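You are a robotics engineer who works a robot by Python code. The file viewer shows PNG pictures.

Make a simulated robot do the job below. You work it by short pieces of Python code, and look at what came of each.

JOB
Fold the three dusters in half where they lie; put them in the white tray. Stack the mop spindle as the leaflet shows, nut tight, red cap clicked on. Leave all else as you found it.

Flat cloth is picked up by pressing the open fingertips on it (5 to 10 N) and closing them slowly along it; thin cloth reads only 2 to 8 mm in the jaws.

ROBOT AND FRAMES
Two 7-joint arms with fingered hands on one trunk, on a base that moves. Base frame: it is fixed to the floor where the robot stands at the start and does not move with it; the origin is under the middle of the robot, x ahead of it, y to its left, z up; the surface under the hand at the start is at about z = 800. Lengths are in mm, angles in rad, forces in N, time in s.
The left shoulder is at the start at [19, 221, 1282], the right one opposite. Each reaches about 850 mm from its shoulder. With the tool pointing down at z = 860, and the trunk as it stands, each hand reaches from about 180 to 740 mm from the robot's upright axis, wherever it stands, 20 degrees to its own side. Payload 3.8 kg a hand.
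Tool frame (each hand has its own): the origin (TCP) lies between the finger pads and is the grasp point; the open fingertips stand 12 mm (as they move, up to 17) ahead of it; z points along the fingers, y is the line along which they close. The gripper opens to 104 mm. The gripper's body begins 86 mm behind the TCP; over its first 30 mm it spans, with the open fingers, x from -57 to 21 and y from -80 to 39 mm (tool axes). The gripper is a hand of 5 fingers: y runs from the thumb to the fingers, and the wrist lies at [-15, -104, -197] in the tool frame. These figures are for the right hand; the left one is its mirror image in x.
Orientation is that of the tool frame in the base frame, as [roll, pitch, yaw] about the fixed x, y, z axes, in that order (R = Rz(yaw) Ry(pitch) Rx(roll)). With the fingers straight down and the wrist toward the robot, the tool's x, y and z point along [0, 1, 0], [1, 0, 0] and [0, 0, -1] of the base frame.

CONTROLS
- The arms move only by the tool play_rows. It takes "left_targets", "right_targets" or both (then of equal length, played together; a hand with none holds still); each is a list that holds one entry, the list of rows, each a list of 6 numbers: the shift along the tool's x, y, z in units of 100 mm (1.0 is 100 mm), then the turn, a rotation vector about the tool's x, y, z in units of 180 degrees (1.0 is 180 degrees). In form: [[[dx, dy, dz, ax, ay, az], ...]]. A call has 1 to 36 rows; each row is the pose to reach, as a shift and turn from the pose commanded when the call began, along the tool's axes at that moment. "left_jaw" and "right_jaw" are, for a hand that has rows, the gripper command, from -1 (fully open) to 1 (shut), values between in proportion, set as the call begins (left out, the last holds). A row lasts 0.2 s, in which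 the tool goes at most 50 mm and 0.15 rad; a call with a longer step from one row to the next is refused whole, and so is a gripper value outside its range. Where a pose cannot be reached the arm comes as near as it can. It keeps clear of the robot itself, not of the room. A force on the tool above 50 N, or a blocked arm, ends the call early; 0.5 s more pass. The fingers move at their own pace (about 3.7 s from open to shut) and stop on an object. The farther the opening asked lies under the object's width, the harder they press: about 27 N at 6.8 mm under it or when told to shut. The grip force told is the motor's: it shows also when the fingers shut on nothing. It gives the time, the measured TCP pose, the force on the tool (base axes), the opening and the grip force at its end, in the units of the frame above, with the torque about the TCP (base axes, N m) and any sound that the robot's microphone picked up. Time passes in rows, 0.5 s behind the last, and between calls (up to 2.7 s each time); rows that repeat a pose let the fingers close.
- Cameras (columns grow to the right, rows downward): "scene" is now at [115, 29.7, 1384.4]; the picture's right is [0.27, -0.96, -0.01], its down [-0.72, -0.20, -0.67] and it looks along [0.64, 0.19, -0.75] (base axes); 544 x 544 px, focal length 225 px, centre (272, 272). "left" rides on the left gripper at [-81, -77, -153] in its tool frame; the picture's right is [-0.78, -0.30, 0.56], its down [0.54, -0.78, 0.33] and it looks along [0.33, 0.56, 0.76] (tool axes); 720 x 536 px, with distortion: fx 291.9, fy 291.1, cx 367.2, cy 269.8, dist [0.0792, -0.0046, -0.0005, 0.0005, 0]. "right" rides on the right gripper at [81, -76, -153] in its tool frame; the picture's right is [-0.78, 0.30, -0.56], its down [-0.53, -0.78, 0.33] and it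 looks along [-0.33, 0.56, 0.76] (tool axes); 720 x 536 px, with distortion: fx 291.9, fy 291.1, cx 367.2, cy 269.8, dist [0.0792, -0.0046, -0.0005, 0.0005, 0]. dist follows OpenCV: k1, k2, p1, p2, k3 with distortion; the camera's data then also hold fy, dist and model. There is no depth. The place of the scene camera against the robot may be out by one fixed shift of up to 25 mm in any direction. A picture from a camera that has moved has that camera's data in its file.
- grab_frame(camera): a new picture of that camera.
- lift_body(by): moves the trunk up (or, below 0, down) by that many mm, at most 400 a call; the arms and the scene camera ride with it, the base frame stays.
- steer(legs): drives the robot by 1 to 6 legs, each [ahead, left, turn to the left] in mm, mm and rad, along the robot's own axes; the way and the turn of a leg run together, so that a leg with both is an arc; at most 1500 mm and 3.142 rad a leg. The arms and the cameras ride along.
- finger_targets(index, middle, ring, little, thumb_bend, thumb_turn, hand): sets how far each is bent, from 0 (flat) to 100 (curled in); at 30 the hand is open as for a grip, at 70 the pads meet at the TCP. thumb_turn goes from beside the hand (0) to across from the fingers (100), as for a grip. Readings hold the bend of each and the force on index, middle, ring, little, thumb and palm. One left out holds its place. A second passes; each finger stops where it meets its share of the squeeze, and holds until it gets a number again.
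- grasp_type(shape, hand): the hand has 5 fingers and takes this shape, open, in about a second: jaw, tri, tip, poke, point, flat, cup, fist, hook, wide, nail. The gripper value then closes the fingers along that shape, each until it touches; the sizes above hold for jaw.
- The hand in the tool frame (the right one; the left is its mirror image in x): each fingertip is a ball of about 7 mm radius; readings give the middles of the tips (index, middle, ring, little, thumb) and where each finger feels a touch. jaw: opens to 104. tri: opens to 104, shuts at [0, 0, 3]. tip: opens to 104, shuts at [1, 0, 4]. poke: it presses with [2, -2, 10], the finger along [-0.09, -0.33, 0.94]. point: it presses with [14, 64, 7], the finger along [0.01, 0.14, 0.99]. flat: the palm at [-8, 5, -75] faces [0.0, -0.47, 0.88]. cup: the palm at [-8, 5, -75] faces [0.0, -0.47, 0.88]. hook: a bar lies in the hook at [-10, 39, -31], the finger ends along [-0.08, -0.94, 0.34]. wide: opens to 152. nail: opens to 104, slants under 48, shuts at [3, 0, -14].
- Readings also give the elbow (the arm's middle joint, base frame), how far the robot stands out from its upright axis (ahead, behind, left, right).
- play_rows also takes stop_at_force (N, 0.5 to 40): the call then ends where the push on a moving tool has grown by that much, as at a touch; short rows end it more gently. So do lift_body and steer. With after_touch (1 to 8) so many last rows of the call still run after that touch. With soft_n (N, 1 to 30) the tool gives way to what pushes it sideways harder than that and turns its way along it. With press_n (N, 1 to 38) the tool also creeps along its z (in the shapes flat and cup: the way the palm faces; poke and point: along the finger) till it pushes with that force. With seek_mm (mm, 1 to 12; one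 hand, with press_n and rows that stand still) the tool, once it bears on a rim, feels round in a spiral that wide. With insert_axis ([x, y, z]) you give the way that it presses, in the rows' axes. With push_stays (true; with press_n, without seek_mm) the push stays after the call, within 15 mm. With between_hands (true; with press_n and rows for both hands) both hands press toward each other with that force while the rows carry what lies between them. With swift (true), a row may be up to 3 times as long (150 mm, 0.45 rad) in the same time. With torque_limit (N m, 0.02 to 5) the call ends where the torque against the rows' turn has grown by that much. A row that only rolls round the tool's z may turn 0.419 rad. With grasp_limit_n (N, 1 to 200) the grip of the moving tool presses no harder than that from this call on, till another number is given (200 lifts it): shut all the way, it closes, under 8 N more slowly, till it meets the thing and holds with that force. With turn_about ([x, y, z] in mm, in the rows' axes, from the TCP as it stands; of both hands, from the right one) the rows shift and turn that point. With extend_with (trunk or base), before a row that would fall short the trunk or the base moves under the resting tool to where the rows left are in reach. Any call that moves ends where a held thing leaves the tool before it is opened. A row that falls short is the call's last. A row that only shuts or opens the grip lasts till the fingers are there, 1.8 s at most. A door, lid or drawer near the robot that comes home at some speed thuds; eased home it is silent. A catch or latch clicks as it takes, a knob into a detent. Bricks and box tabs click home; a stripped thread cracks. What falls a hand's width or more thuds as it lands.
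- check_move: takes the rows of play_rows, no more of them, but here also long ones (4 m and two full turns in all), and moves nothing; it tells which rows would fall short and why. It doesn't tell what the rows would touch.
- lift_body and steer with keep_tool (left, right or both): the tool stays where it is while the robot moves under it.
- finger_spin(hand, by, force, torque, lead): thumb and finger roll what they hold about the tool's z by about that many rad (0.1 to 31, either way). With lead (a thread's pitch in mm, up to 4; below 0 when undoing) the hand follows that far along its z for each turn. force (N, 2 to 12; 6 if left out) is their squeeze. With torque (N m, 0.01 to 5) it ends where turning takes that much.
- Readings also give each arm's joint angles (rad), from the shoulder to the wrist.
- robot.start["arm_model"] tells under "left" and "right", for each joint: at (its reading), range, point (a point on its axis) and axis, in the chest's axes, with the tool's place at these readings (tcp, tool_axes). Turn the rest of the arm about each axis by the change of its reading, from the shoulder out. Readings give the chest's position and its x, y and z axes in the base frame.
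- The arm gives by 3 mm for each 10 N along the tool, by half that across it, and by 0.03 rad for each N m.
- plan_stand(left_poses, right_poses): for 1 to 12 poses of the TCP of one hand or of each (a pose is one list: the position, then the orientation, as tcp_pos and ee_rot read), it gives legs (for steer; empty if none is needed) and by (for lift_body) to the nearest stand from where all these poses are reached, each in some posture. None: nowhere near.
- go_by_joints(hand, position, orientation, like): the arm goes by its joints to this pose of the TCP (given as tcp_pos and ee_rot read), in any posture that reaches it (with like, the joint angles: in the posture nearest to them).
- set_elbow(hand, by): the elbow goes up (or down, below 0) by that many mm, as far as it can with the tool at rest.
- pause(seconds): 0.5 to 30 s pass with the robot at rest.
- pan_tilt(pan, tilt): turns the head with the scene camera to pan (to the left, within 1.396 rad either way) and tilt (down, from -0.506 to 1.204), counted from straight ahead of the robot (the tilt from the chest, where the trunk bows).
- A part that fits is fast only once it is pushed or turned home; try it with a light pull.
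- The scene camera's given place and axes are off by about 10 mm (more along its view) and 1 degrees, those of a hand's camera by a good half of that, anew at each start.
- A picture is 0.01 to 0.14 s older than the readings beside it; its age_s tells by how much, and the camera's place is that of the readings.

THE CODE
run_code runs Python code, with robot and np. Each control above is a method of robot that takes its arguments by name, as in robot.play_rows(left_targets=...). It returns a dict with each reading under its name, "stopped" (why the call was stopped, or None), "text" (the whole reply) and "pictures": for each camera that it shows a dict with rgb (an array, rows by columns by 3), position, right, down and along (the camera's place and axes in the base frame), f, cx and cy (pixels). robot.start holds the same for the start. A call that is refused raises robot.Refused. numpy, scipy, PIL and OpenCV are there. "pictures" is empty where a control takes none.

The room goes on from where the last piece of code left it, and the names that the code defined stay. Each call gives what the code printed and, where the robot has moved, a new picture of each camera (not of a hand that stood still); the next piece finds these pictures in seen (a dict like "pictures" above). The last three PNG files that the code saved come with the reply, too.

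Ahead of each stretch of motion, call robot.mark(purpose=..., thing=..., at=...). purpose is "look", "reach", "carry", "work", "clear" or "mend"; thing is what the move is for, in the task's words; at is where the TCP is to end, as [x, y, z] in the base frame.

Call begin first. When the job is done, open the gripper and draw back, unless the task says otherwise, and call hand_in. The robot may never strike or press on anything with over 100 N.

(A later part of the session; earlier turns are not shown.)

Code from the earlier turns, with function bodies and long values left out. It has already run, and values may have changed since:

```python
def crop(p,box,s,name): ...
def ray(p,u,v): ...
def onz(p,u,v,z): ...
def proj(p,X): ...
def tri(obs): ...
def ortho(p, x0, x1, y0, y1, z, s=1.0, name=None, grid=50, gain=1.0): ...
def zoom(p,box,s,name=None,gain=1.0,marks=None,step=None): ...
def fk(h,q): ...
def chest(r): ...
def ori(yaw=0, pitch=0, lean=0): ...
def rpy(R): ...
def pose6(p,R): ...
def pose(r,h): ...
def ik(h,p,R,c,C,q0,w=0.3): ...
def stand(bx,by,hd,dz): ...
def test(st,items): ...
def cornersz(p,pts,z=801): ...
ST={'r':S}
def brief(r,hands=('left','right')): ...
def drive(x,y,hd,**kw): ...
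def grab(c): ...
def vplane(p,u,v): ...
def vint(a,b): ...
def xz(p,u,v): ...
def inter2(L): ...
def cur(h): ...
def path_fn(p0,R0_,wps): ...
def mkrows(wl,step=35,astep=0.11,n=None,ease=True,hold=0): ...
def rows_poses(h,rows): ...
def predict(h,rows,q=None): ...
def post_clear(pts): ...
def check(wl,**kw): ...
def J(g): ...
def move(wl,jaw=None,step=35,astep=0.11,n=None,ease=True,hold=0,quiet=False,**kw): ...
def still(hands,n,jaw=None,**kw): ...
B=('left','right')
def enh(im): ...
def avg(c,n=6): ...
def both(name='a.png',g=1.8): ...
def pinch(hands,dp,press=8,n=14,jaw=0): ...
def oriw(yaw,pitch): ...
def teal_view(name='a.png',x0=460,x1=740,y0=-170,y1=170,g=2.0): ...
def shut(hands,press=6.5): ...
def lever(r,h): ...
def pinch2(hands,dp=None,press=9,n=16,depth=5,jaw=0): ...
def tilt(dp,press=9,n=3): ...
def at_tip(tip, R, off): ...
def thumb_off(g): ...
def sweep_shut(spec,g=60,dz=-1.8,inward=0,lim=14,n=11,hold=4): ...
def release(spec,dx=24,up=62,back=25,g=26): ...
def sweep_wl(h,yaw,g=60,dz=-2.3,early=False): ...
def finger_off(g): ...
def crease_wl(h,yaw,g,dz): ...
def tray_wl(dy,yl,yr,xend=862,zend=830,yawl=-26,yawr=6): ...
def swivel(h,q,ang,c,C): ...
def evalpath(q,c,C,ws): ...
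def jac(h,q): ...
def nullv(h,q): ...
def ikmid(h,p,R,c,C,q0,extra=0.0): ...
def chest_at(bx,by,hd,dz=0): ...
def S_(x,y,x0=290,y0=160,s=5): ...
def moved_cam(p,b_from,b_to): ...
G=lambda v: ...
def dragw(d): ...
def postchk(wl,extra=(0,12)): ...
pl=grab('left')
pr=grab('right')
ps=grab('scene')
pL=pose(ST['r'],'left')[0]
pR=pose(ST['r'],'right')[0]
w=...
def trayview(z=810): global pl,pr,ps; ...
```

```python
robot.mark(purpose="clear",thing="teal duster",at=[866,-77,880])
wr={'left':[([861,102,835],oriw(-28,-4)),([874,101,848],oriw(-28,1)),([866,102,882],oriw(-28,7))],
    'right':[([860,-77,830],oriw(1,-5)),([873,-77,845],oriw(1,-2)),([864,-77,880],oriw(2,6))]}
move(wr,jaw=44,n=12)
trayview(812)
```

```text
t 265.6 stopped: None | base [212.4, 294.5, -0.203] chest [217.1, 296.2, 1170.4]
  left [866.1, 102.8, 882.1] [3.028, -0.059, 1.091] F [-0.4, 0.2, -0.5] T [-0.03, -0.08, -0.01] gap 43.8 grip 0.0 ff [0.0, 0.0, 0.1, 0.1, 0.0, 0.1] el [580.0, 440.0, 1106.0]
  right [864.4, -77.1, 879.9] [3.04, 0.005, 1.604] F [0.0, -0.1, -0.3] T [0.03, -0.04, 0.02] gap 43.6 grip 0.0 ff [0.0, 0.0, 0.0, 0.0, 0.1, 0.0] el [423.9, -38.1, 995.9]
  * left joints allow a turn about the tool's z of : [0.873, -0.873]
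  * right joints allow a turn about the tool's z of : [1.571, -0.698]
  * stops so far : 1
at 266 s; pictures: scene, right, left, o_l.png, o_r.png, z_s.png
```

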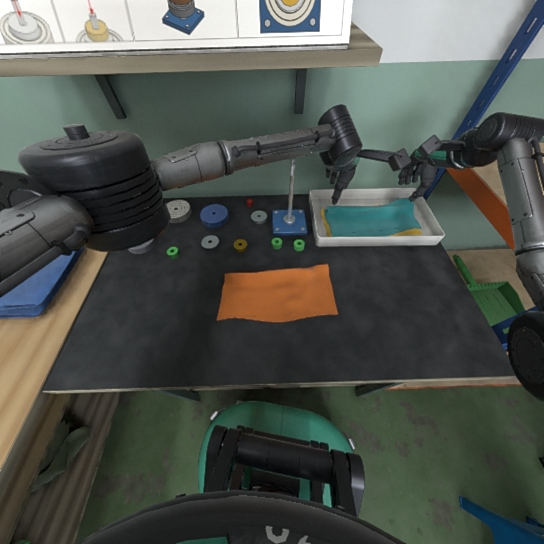

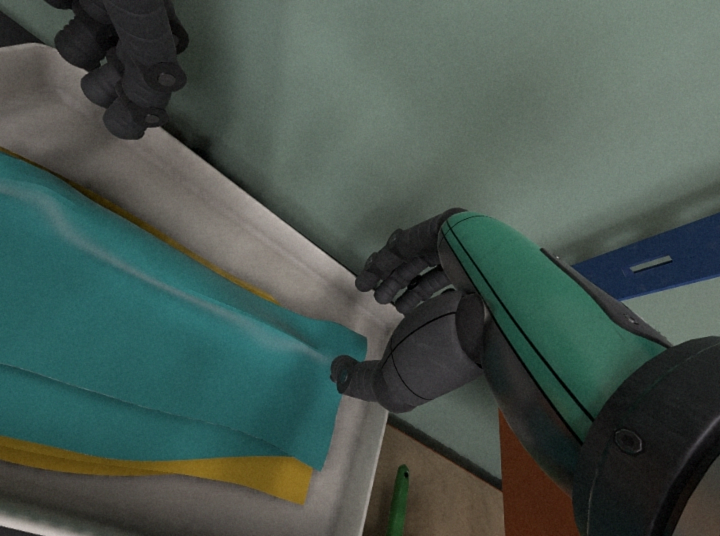

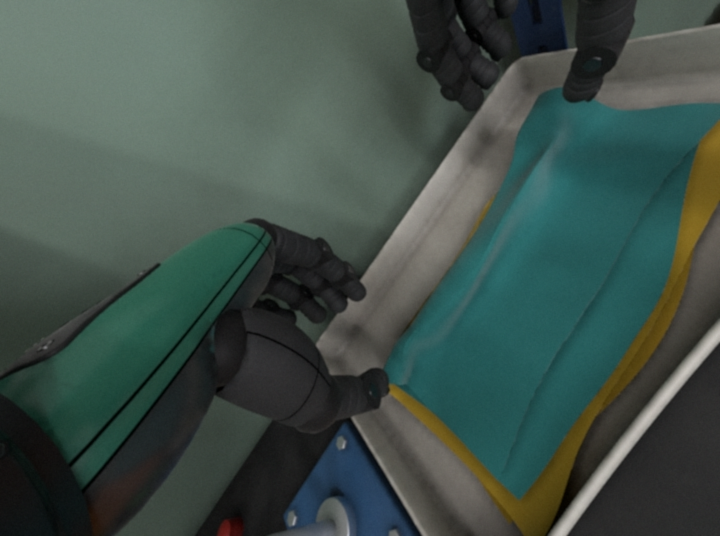

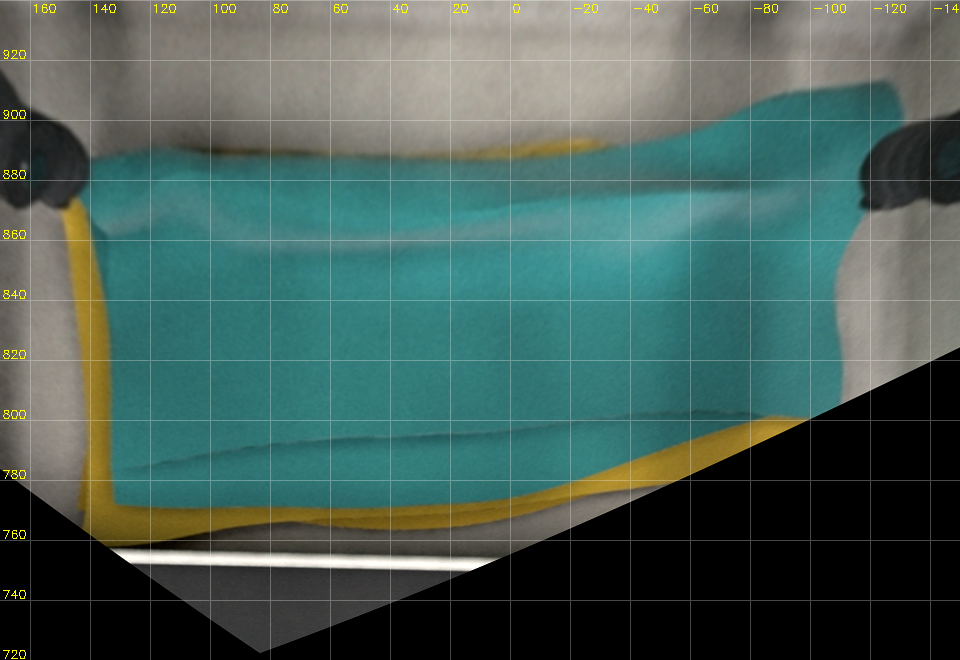

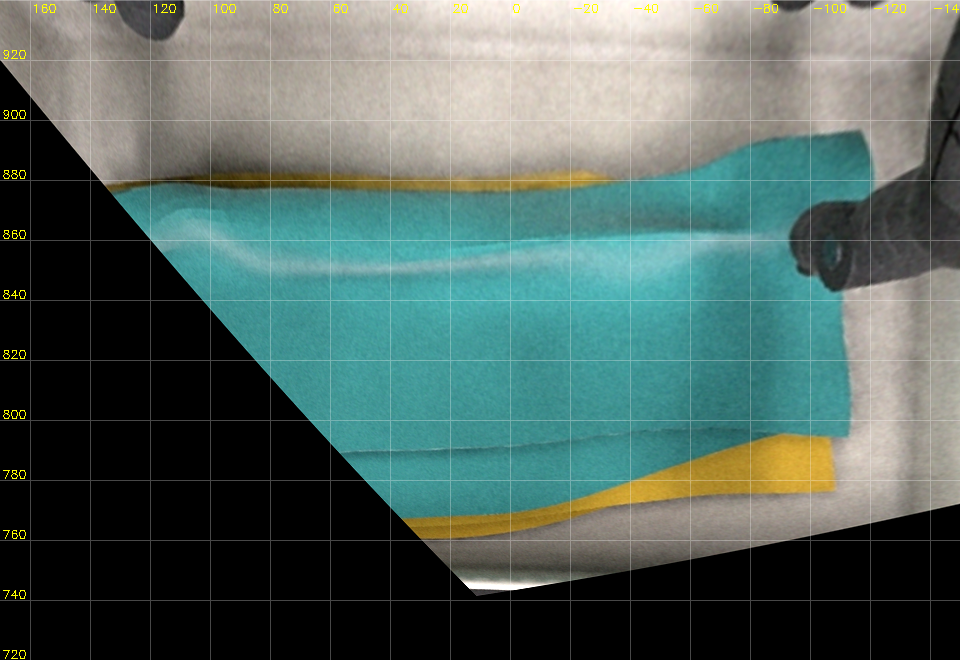

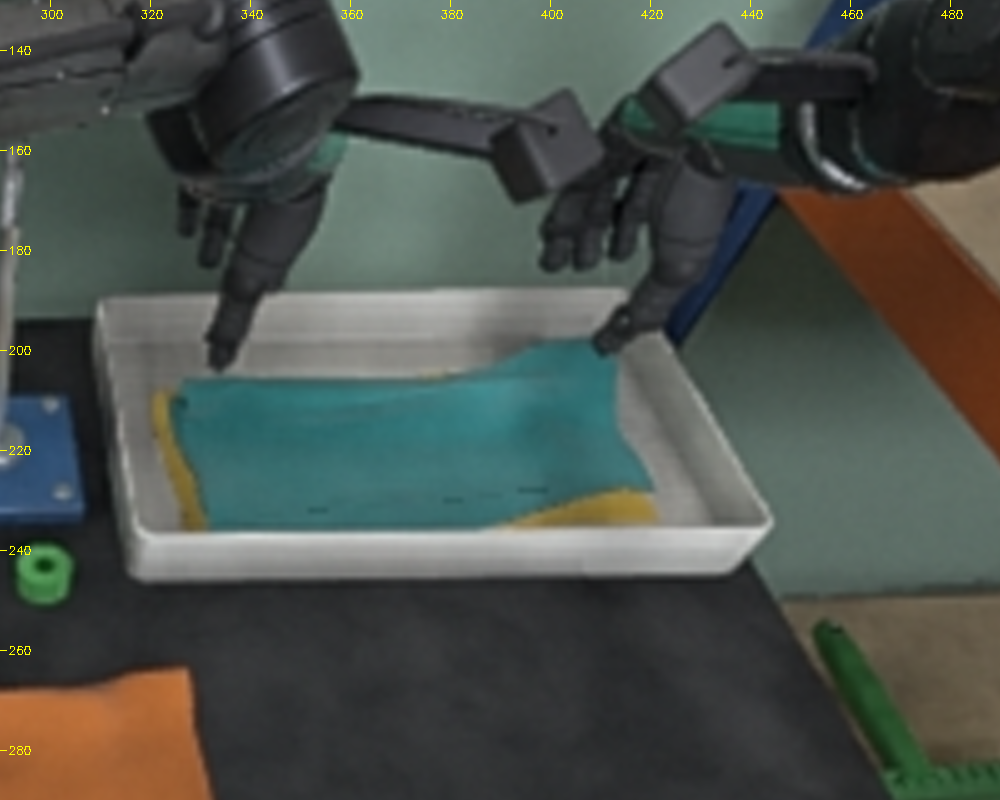

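```python
g=24;RR_=oriw(14,12)
pR=at_tip([818,28,824],RR_,thumb_off(g))
robot.mark(purpose="work",thing="teal duster",at=[float(v) for v in pR+[-19,0,-6]])
w={'left':[([790,106,890],oriw(-27,5)),([715,170,892],oriw(-23,3)),([690,270,888],oriw(-18,2)),([680,362,880],oriw(-14,1.5))],
   'right':[([852,-35,876],oriw(6,9)),(pR+[2,-6,24],oriw(13,12)),(pR,RR_)]}
check(w,step=34)
move(w,jaw={'left':52,'right':g},step=34)
still(('right',),4,press_n=2.5)
move(dragw({'right':[-19,0]}),n=4,press_n=2.5)
pr=grab('right');ps=grab('scene');ortho(pr,720,940,-150,170,812,3,'o_r.png',20,1.5);zoom(ps,(290,130,490,290),5,'z_s.png')
```

```text
15 rows; every row is in reach
left fingertips at the last pose, as now bent (base frame): [[706.0, 349.0, 877.0], [710.0, 366.0, 877.0], [714.0, 382.0, 881.0], [720.0, 396.0, 893.0], [650.0, 370.0, 877.0]]
right fingertips at the last pose, as now bent (base frame): [[862.0, 46.0, 833.0], [866.0, 29.0, 834.0], [869.0, 13.0, 839.0], [873.0, 0.0, 852.0], [806.0, 25.0, 822.0]]
  left maxerr 0.0 q [ 1.4   1.11 -1.58  2.3   0.64 -1.24  1.31] elbow [ 497.  718. 1120.] post 382
  right maxerr 0.0 q [ 0.68  0.19 -0.28  1.36  0.46 -1.02 -0.24] elbow [376. -11. 937.] post 129
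t 269.1 stopped: None | base [212.4, 294.4, -0.203] chest [217.2, 296.1, 1170.6]
  left [679.7, 362.3, 879.4] [3.115, -0.005, 1.328] F [-0.2, -0.4, -0.4] T [0.06, -0.04, 0.02] gap 50.6 grip 0.0 ff [0.1, 0.1, 0.0, 0.0, 0.1, 0.0] el [493.8, 719.1, 1113.1]
  right [834.6, 33.1, 830.9] [2.936, 0.046, 1.809] F [-0.2, -0.1, -0.1] T [0.03, 0.0, 0.03] gap 23.4 grip 0.1 ff [0.0, 0.0, 0.1, 0.1, 0.0, 0.0] el [375.1, -22.0, 941.1]
  * left joints allow a turn about the tool's z of : [4.014, -1.745]
  * right joints allow a turn about the tool's z of : [2.094, -1.222]
  * stops so far : 1
t 270.4 stopped: None | base [212.4, 294.5, -0.203] chest [217.1, 296.3, 1170.6]
  right [835.6, 32.4, 826.4] [2.936, 0.046, 1.809] F [-0.4, -0.4, -0.3] T [0.06, -0.05, 0.03] gap 23.4 grip 0.1 ff [0.0, 0.0, 0.1, 0.0, 0.0, 0.0] el [375.2, -21.0, 941.0]
  * left_mean force : [-0.19, -0.39, -0.38]
  * right_mean force : [-0.29, -0.53, -0.17]
  * right joints allow a turn about the tool's z of : [2.094, -1.222]
  * stops so far : 1
t 271.7 stopped: None | base [212.4, 294.5, -0.203] chest [217.1, 296.3, 1170.6]
  right [817.4, 32.9, 823.1] [2.936, 0.046, 1.809] F [-0.1, -0.4, -0.2] T [0.07, -0.05, 0.04] gap 23.4 grip 0.1 ff [0.1, 0.0, 0.0, 0.0, 0.1, 0.1] el [358.1, -26.0, 930.9]
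  * right joints allow a turn about the tool's z of : [2.269, -1.396]
  * stops so far : 1
at 272 s; pictures: scene, right, left, o_r.png, z_s.png
```

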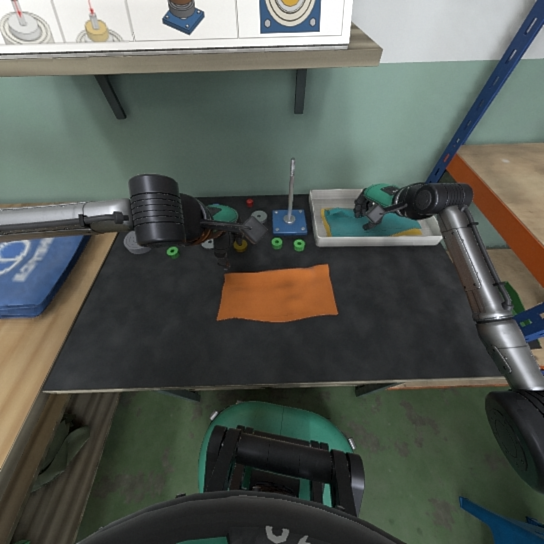

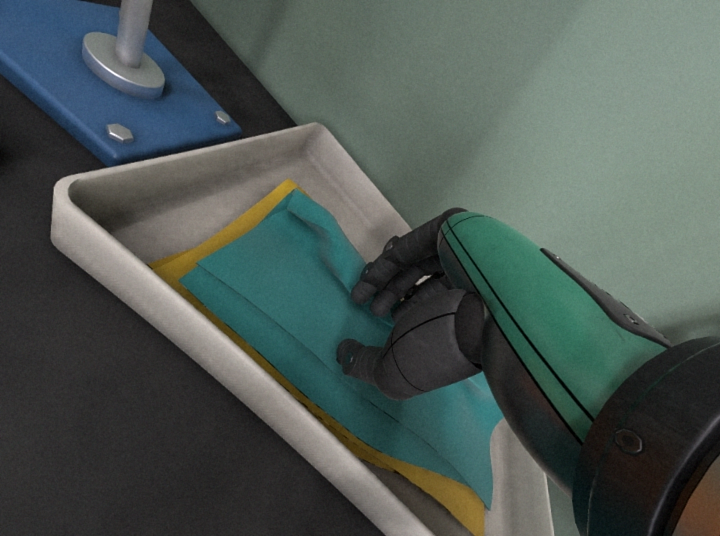

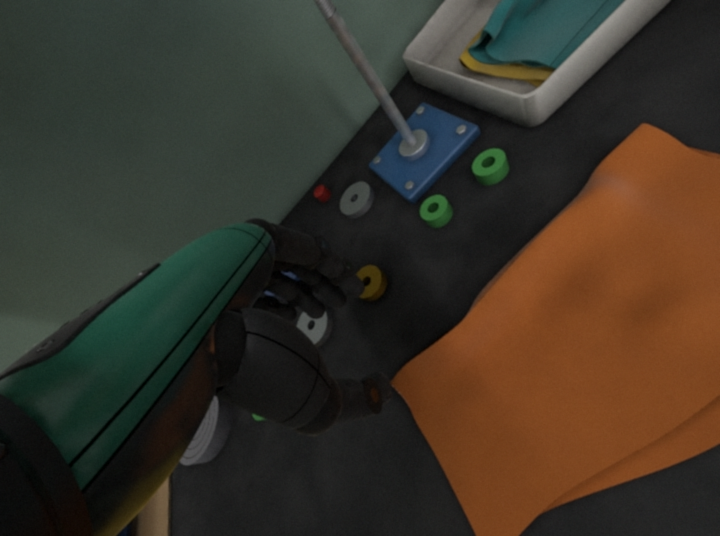

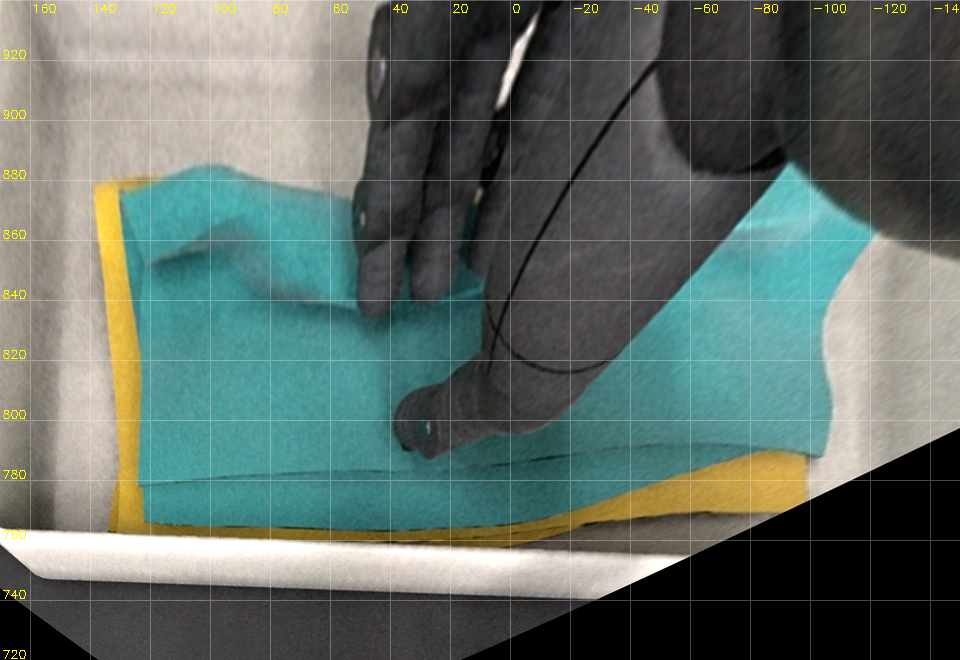

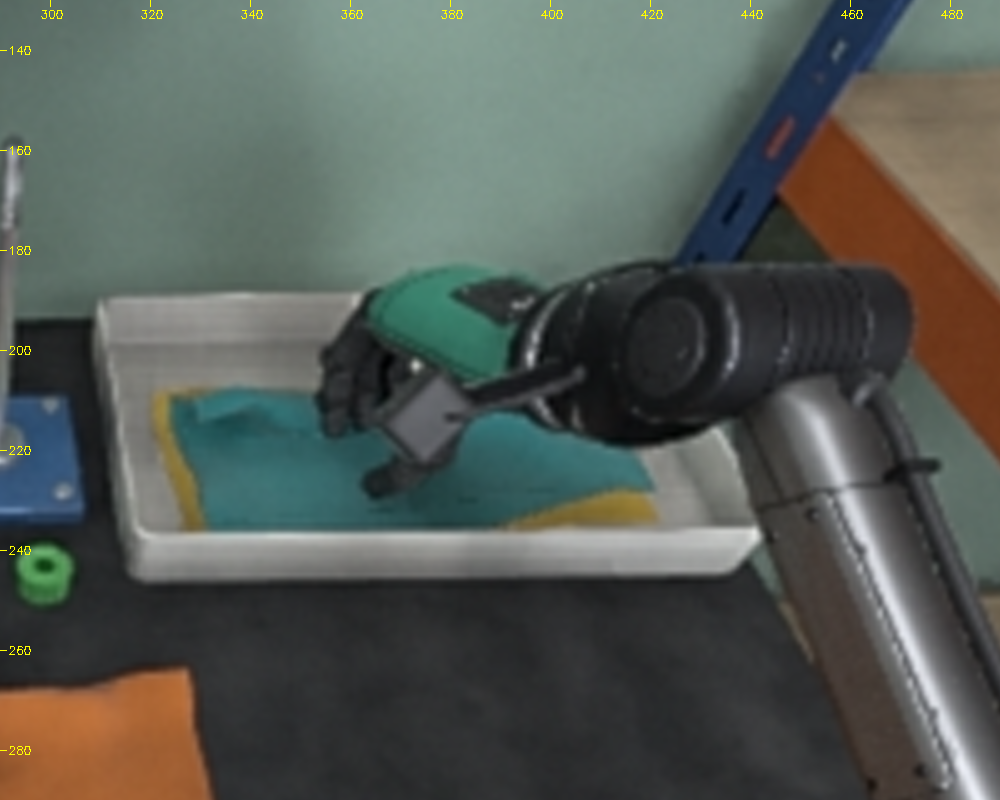

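```python
still(('right',),4,press_n=3)
brief(robot.finger_targets(hand='right',index=28,middle=28,ring=28,little=28),('right',));print(ST['r']['right_fingertips'])
move(dragw({'right':[-15,0]}),n=4,press_n=3)
pr=grab('right');ps=grab('scene');ortho(pr,720,940,-150,170,812,3,'o_r.png',20,1.5);zoom(ps,(290,130,490,290),5,'z_s.png')
```

```text
t 272.9 stopped: None | base [212.4, 294.5, -0.203] chest [216.7, 296.5, 1170.6]
  right [817.9, 32.9, 821.3] [2.936, 0.046, 1.809] F [-1.1, -0.4, 3.0] T [0.04, 0.05, 0.02] gap 23.7 grip 0.0 ff [0.0, 0.1, 0.0, 0.0, 0.0, 0.0] el [357.9, -24.9, 930.9]
  * left_mean force : [-0.19, -0.39, -0.41]
  * right_mean force : [-0.65, -0.31, 1.55]
  * right joints allow a turn about the tool's z of : [2.269, -1.396]
  * stops so far : 1
t 274.2 stopped: None | base [212.4, 294.5, -0.203] chest [216.7, 296.5, 1170.6]
  right [817.9, 33.0, 821.4] [2.936, 0.046, 1.809] F [-1.1, -0.4, 2.5] T [0.05, 0.02, 0.02] gap 54.9 grip 0.0 ff [0.0, 0.0, 0.0, 0.1, 0.0, 0.0] el [357.9, -24.9, 930.9]
  * left_mean force : [-0.2, -0.4, -0.41]
  * right_mean force : [-1.04, -0.38, 2.62]
  * stops so far : 1
[[5.5, 49.9, 5.4], [-10.8, 48.0, 7.7], [-26.6, 50.4, 0.9], [-41.3, 45.9, -16.2], [0.3, -20.4, 3.0]]
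t 275.2 stopped: stopped in row 3 (right hand): the held thing left the tool; the commanded pose is now the measured one | base [212.4, 294.5, -0.203] chest [216.7, 296.6, 1170.6]
  right [814.8, 33.3, 821.3] [2.937, 0.046, 1.809] F [-1.4, -0.6, 2.6] T [0.06, -0.04, 0.03] gap 63.1 grip 0.1 ff [0.0, 0.0, 0.0, 0.0, 0.0, 0.0] el [356.1, -26.1, 930.0]
  * right joints allow a turn about the tool's z of : [2.269, -1.396]
  * stops so far : 1
  * stopped in row 3 (right hand) : the held thing left the tool; the commanded pose is now the measured one
at 275 s; pictures: scene, right, o_r.png, z_s.png
```

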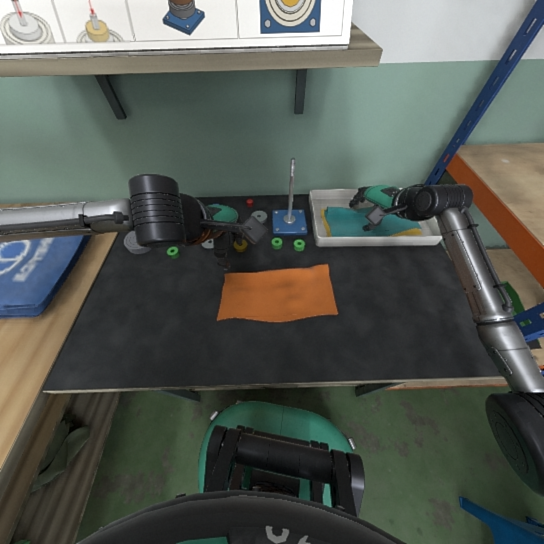

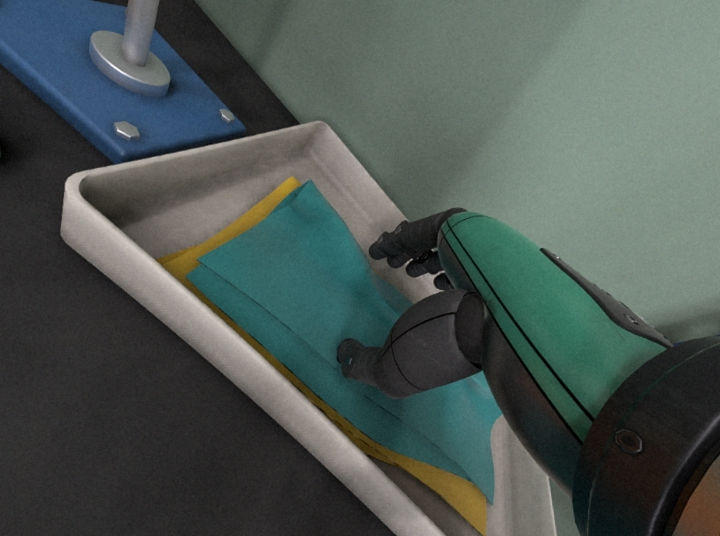

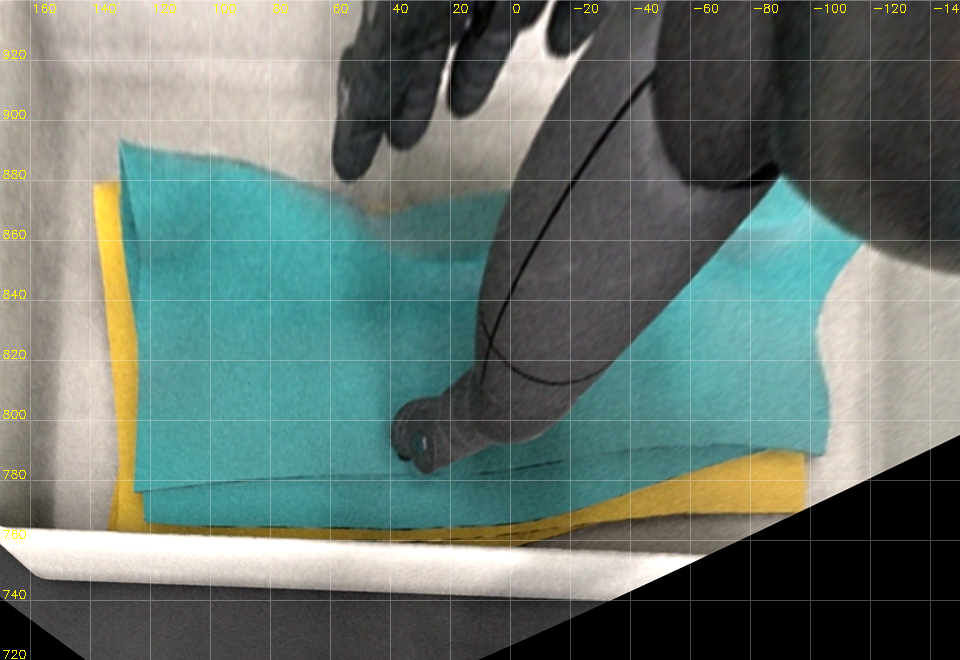

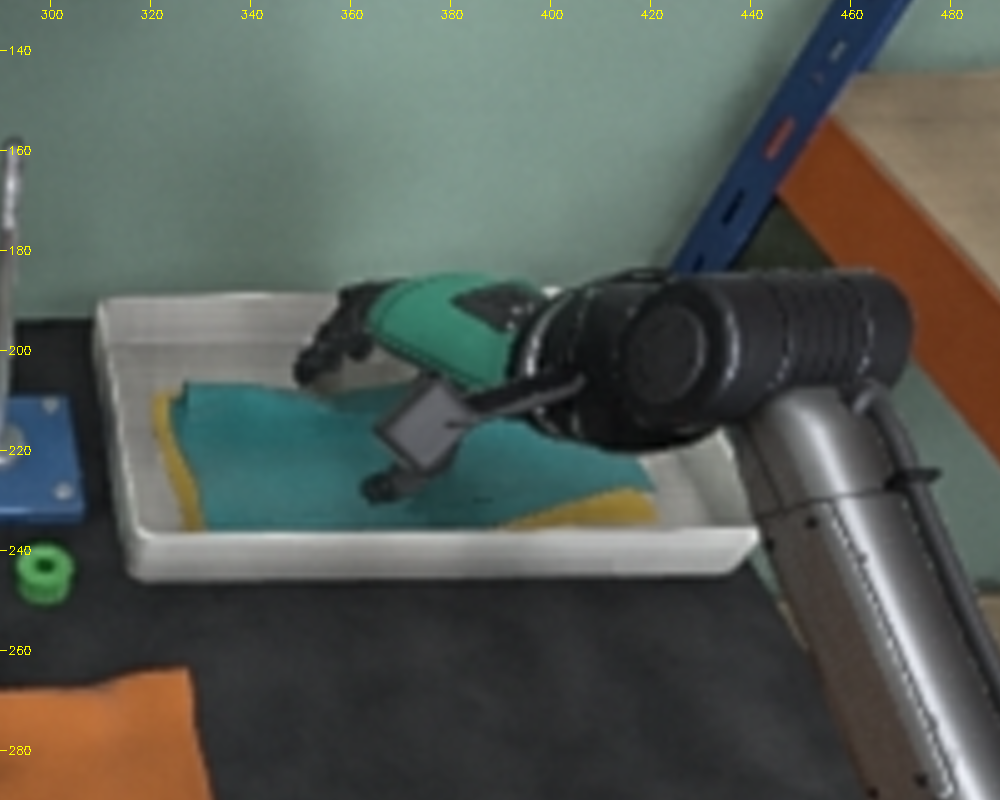

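```python
move(dragw({'right':[-13,0]}),n=3,press_n=3)
pr=grab('right');ortho(pr,720,940,-150,170,812,3,'o_r.png',20,1.5)
pl=grab('left');ortho(pl,530,800,120,440,804,3,'o_l.png',20,1.8)
```

```text
t 276.3 stopped: None | base [212.4, 294.5, -0.203] chest [217.0, 296.5, 1170.6]
  right [802.9, 32.8, 820.0] [2.936, 0.048, 1.809] F [1.9, -0.4, 2.7] T [0.07, 0.02, 0.06] gap 59.3 grip 0.2 ff [0.0, 0.0, 0.0, 0.0, 0.0, 0.1] el [343.9, -29.0, 924.2]
  * right joints allow a turn about the tool's z of : [2.443, -1.571]
  * stops so far : 1
at 276 s; pictures: scene, right, o_r.png, o_l.png
```

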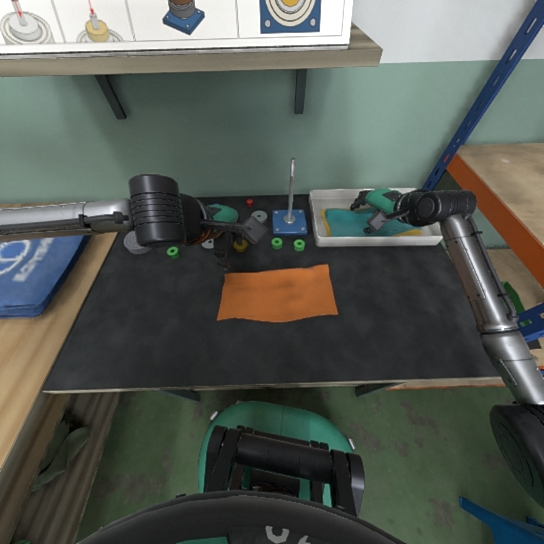

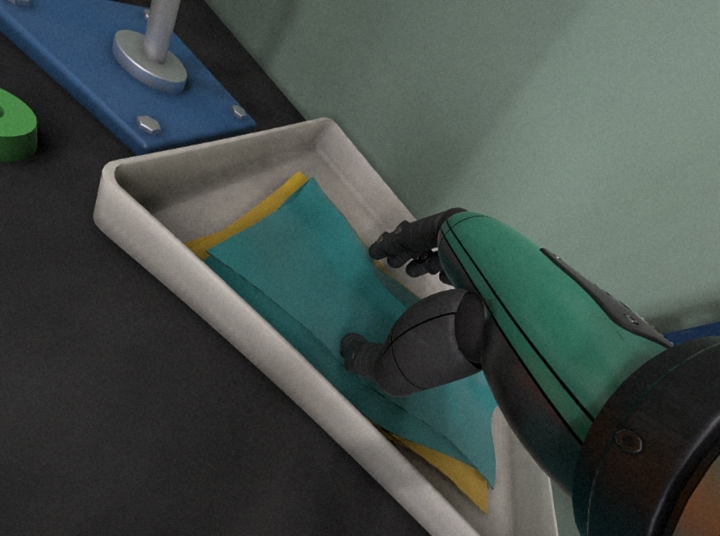

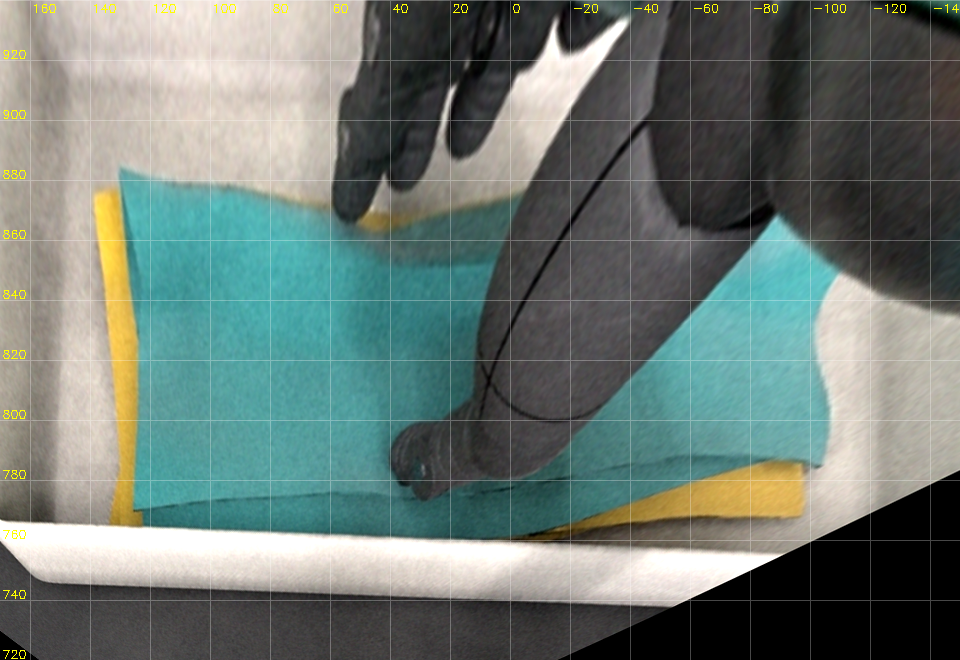

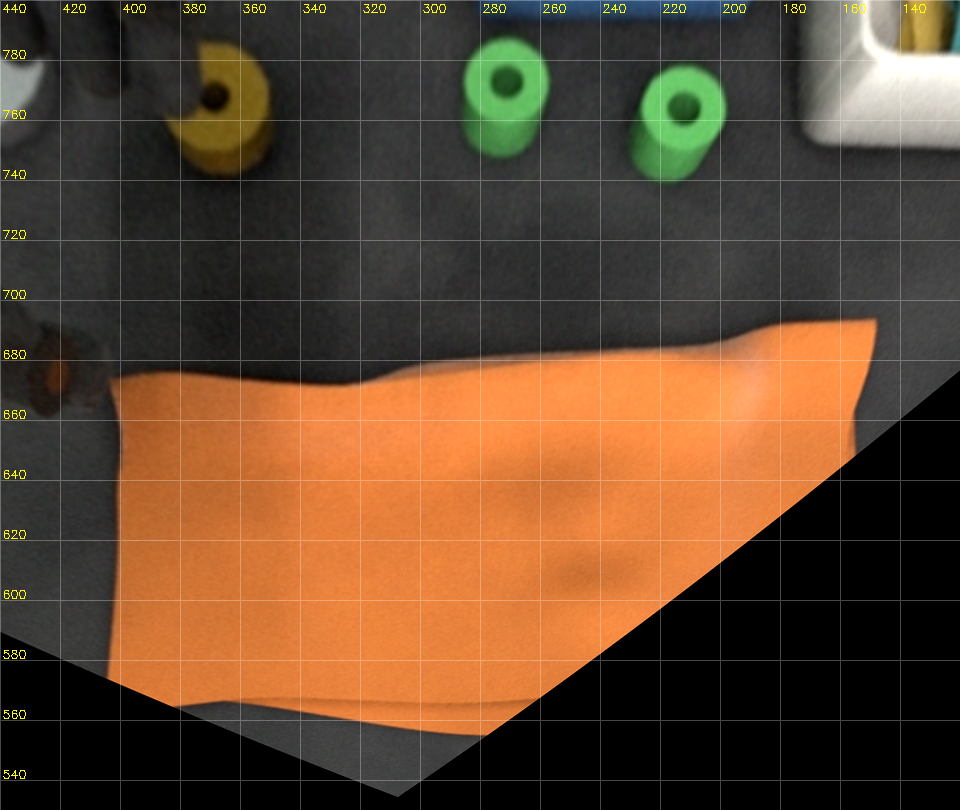

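```python
g=52
RL=ori(-22,1.5);RR_=ori(8,1.5)
pL=at_tip([632,372,813],RL,thumb_off(g));pR=at_tip([646,186,811],RR_,thumb_off(g));print(pL,pR)
robot.mark(purpose="reach",thing="orange duster",at=[float(v) for v in pR])
p0=pose(ST['r'],'right')[0]
w={'left':[(pL+[4,0,30],RL),(pL,RL)],
   'right':[(p0+[3,0,30],oriw(14,11)),([770,60,884],oriw(12,6)),([700,150,878],oriw(9,3)),(pR+[0,-3,28],RR_),(pR,RR_)]}
check(w,step=26)
move(w,jaw=g,step=26)
still(B,5,press_n=3)
both('both.png')
```

```text
[662.51 359.67 816.86] [678.59 190.58 814.86]
15 rows; every row is in reach
left fingertips at the last pose, as now bent (base frame): [[691.0, 341.0, 814.0], [697.0, 357.0, 814.0], [703.0, 373.0, 818.0], [710.0, 385.0, 830.0], [632.0, 372.0, 813.0]]
right fingertips at the last pose, as now bent (base frame): [[735.0, 205.0, 813.0], [742.0, 189.0, 813.0], [744.0, 172.0, 816.0], [742.0, 156.0, 836.0], [662.0, 189.0, 812.0]]
  left maxerr 0.0 q [ 1.22  1.12 -1.6   2.25  0.46 -1.06  1.25] elbow [ 484.  722. 1095.] post 587
  right maxerr 0.0 q [ 0.37  0.17 -0.6   1.93  0.09 -1.39  0.33] elbow [299.  20. 891.] post 166
t 279.8 stopped: None | base [212.4, 294.5, -0.203] chest [217.2, 296.3, 1170.1]
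  left [662.0, 359.7, 817.3] [3.117, 0.002, 1.189] F [0.2, 0.1, 0.3] T [0.01, 0.05, -0.02] gap 50.6 grip 0.1 ff [0.0, 0.0, 0.1, 0.0, 0.1, 0.1] el [482.9, 722.9, 1093.0]
  right [678.2, 191.5, 813.6] [3.112, 0.0, 1.714] F [0.4, 0.0, -0.2] T [0.01, 0.02, 0.01] gap 52.3 grip 0.2 ff [0.0, 0.1, 0.0, 0.0, 0.1, 0.0] el [302.8, 6.0, 894.9]
  * left joints allow a turn about the tool's z of : [3.84, -1.92]
  * right joints allow a turn about the tool's z of : [1.047, -3.491]
  * stops so far : 1
t 281.2 stopped: None | base [212.4, 294.5, -0.203] chest [216.6, 296.4, 1170.2]
  left [661.9, 359.3, 812.9] [3.117, 0.0, 1.19] F [0.5, 0.3, 3.9] T [0.07, 0.15, -0.03] gap 51.4 grip 0.1 ff [0.1, 0.0, 0.0, 0.1, 0.0, 0.0] el [484.0, 722.0, 1091.1]
  right [678.2, 191.7, 812.1] [3.113, 0.0, 1.714] F [0.5, 0.2, 2.6] T [-0.03, 0.14, -0.01] gap 52.0 grip 0.0 ff [0.1, 0.0, 0.0, 0.0, 0.0, 0.0] el [302.8, 6.0, 894.9]
  * left_mean force : [0.05, 0.03, 1.14]
  * right_mean force : [0.44, 0.14, 2.05]
  * left joints allow a turn about the tool's z of : [3.84, -1.92]
  * right joints allow a turn about the tool's z of : [1.047, -3.491]
  * stops so far : 1
at 281 s; pictures: scene, right, left, both.png
```

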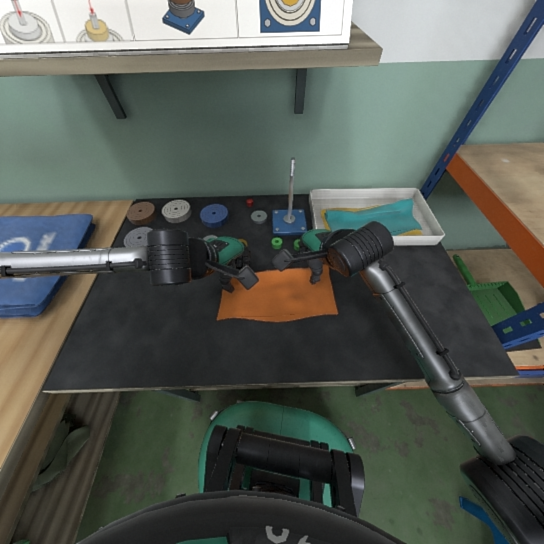

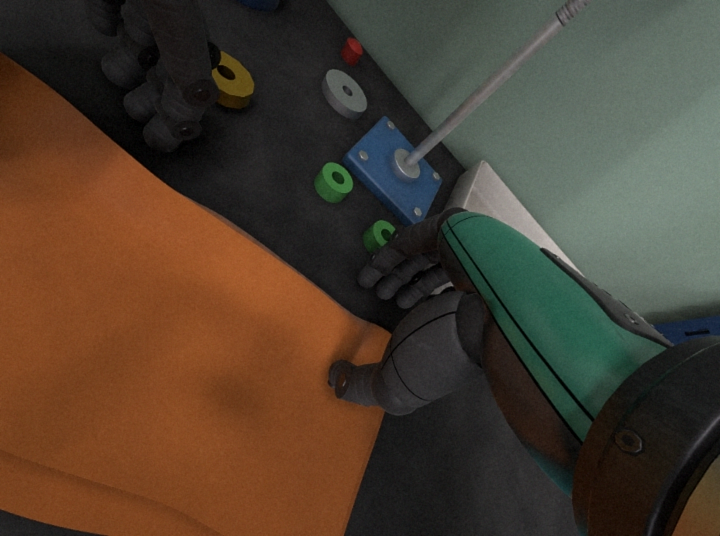

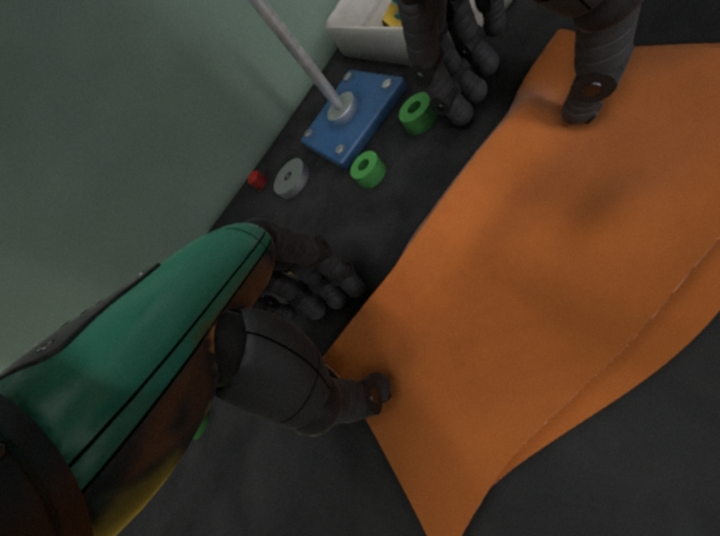

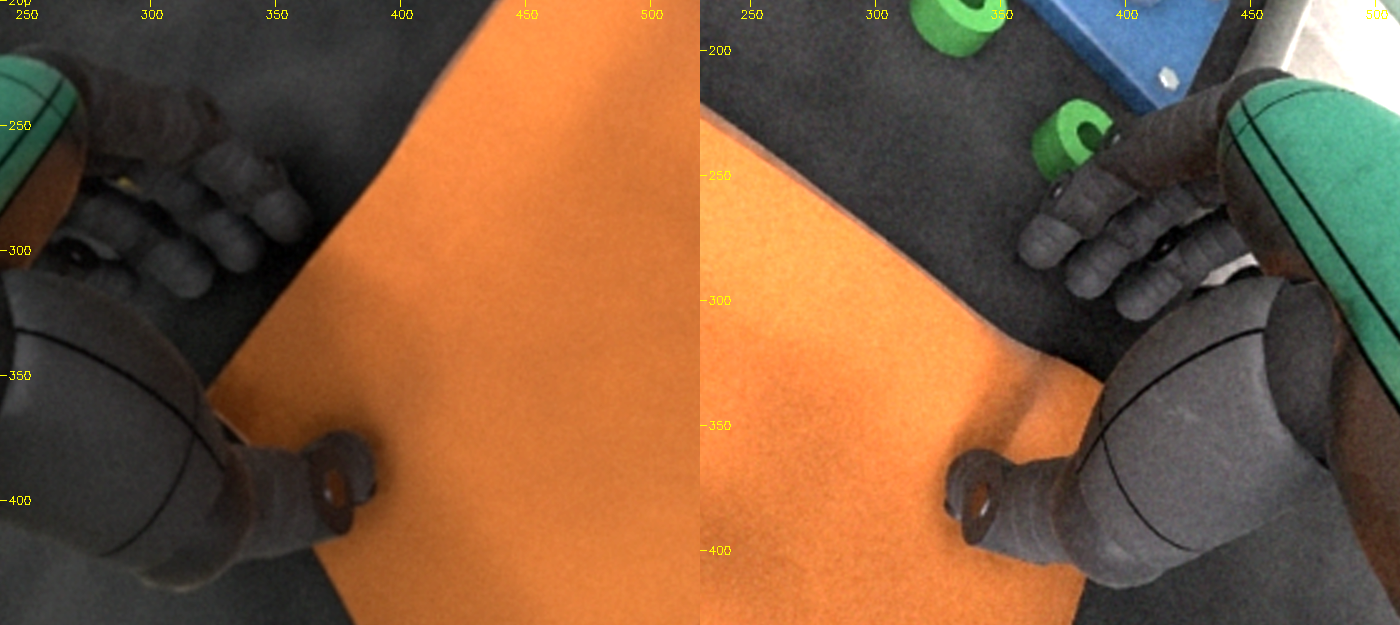

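```python
OBS={'l0':pl,'r0':pr,'l1':seen['left'],'r1':seen['right']}
move({'left':crease_wl('left',-22,52,-0.9),'right':crease_wl('right',8,52,-1.1)},jaw=0,n=9,ease=False,hold=4,grasp_limit_n=14)
robot.mark(purpose="carry",thing="orange duster",at=[865,-77,838])
pL=pose(ST['r'],'left')[0];pR=pose(ST['r'],'right')[0]
move({'left':[(pL+[6,0,32],ori(-22,0))],'right':[(pR+[6,0,32],ori(8,0))]},n=4)
both('both.png')
```

```text
t 284.1 stopped: None | base [212.4, 294.5, -0.203] chest [216.9, 296.2, 1170.1]
  left [641.7, 367.0, 813.1] [3.124, -0.002, 1.185] F [1.8, -2.0, 5.9] T [0.0, -0.05, 0.05] gap 0.0 grip 14.2 ff [0.1, 0.1, 0.1, 0.2, 0.1, 0.0] el [473.1, 731.0, 1093.2]
  right [654.6, 188.3, 811.8] [3.136, -0.005, 1.708] F [0.8, 1.8, 4.0] T [0.0, 0.03, -0.02] gap 0.0 grip 14.3 ff [0.0, 0.1, 0.1, 0.1, 0.0, 0.0] el [288.0, -0.1, 891.0]
  * left_mean force : [1.99, -1.62, 5.51]
  * right_mean force : [1.47, 1.65, 4.09]
  * left joints allow a turn about the tool's z of : [4.014, -1.745]
  * right joints allow a turn about the tool's z of : [1.222, -3.665]
  * stops so far : 1
t 285.4 stopped: None | base [212.4, 294.5, -0.203] chest [217.2, 296.3, 1170.1]
  left [646.1, 367.4, 842.5] [-3.135, 0.0, 1.187] F [0.1, -1.9, -0.6] T [-0.03, -0.01, -0.01] gap 0.0 grip 14.2 ff [0.0, 0.0, 0.0, 0.0, 0.1, 0.1] el [475.1, 733.1, 1104.1]
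  right [660.6, 188.2, 842.5] [3.14, 0.002, 1.708] F [0.0, 2.3, -0.6] T [0.02, -0.02, -0.01] gap 0.0 grip 13.3 ff [0.0, 0.1, 0.1, 0.0, 0.0, 0.0] el [306.0, 3.9, 896.1]
  * left joints allow a turn about the tool's z of : [4.014, -1.745]
  * right joints allow a turn about the tool's z of : [1.222, -3.665]
  * stops so far : 1
at 285 s; pictures: scene, right, left, both.png
```

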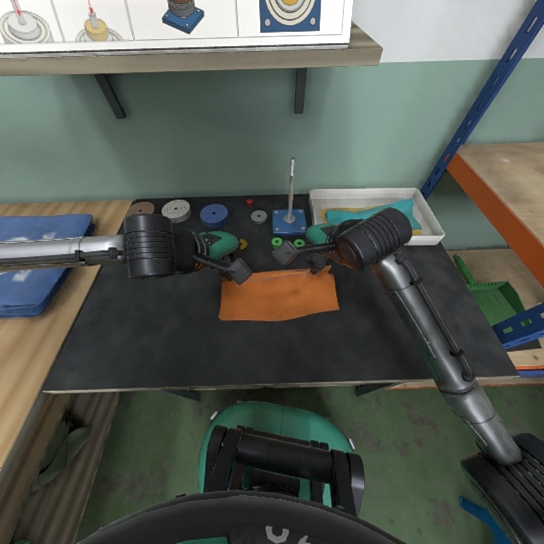

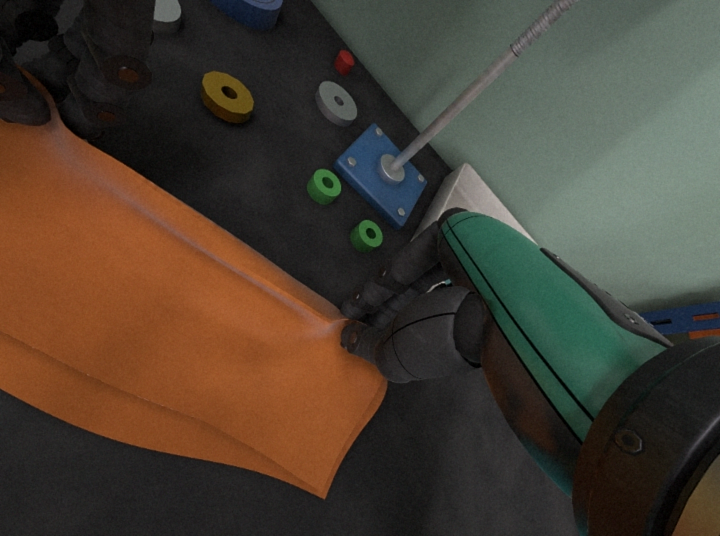

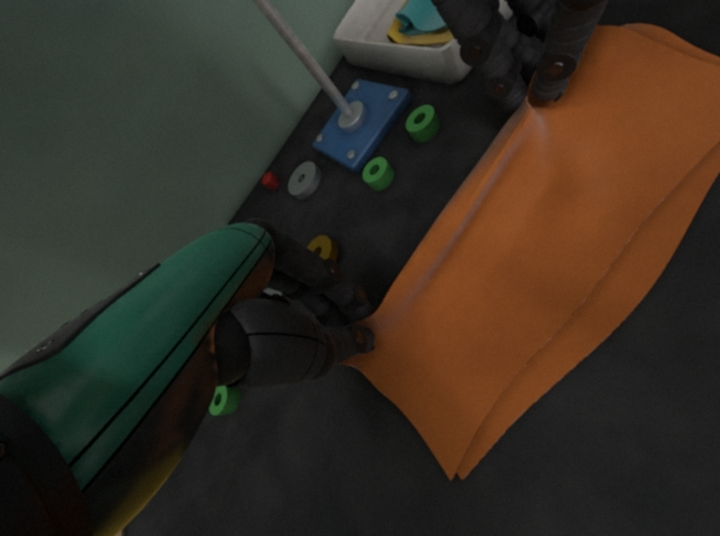

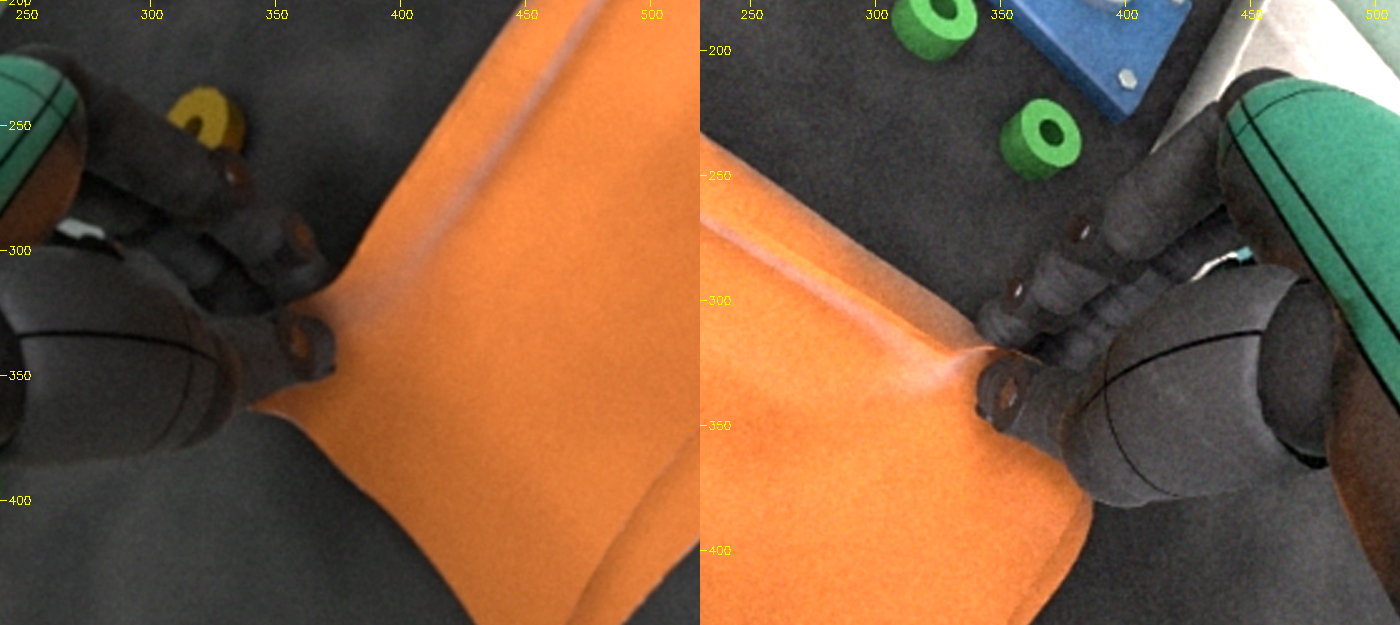

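```python
OBS['l2']=seen['left'];OBS['r2']=seen['right']
w={'left':[([655,350,895],oriw(-23,2)),([668,240,915],oriw(-26,4)),([690,125,915],oriw(-29,4)),([735,102,910],oriw(-30,2)),([780,102,893],oriw(-30,0)),([818,102,867],oriw(-29,-2)),([852,102,843],oriw(-28,-4))],
   'right':[([668,174,895],oriw(7,2)),([680,64,915],oriw(3,4)),([702,-51,915],oriw(-1,4)),([746,-74,909],oriw(-2,2)),([791,-74,891],oriw(-1,0)),([829,-74,864],oriw(0,-1)),([863,-74,839],oriw(1,-3))]}
check(w,step=28);postchk(w)
```

```text
24 rows; every row is in reach
left fingertips at the last pose, as now bent (base frame): [[857.0, 92.0, 838.0], [863.0, 110.0, 837.0], [865.0, 127.0, 841.0], [873.0, 139.0, 854.0], [848.0, 104.0, 839.0]]
right fingertips at the last pose, as now bent (base frame): [[866.0, -66.0, 834.0], [865.0, -84.0, 834.0], [863.0, -102.0, 839.0], [865.0, -117.0, 851.0], [853.0, -73.0, 836.0]]
  left maxerr 0.0 q [ 1.4  -0.03 -1.39  0.72  0.96 -0.95  0.57] elbow [ 567.  412. 1087.] post 362
  right maxerr 0.0 q [ 1.08  0.22 -0.3   0.8   0.47 -1.13 -0.18] elbow [ 446.  -32. 1022.] post 105
   [668 174 895] err 0.0 elbow [343. -45. 930.] post [201, 165] [ 0.61  0.37 -0.71  2.09  0.31 -1.58  0.55]
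   [680  64 915] err 0.0 elbow [ 313. -124.  971.] post [149, 131] [ 0.63  0.68 -0.57  2.11  0.56 -1.44  0.54]
   [702 -51 915] err 0.0 elbow [ 286. -163. 1006.] post [86, 77] [ 0.63  0.87 -0.45  1.94  0.76 -1.26  0.41]
   [746 -74 909] err 0.0 elbow [ 327. -137.  995.] post [76, 63] [ 0.74  0.71 -0.44  1.7   0.73 -1.3   0.27]
   [791 -74 891] err 0.0 elbow [ 372. -101.  991.] post [92, 75] [ 0.85  0.53 -0.42  1.43  0.65 -1.3   0.12]
   [829 -74 864] err 0.0 elbow [407. -66. 995.] post [112, 98] [ 0.93  0.37 -0.38  1.17  0.56 -1.23 -0.02]
   [863 -74 839] err 0.0 elbow [ 447.  -29. 1021.] post [139, 127] [ 1.07  0.2  -0.26  0.8   0.44 -1.13 -0.2 ]
at 285 s; pictures: scene
```

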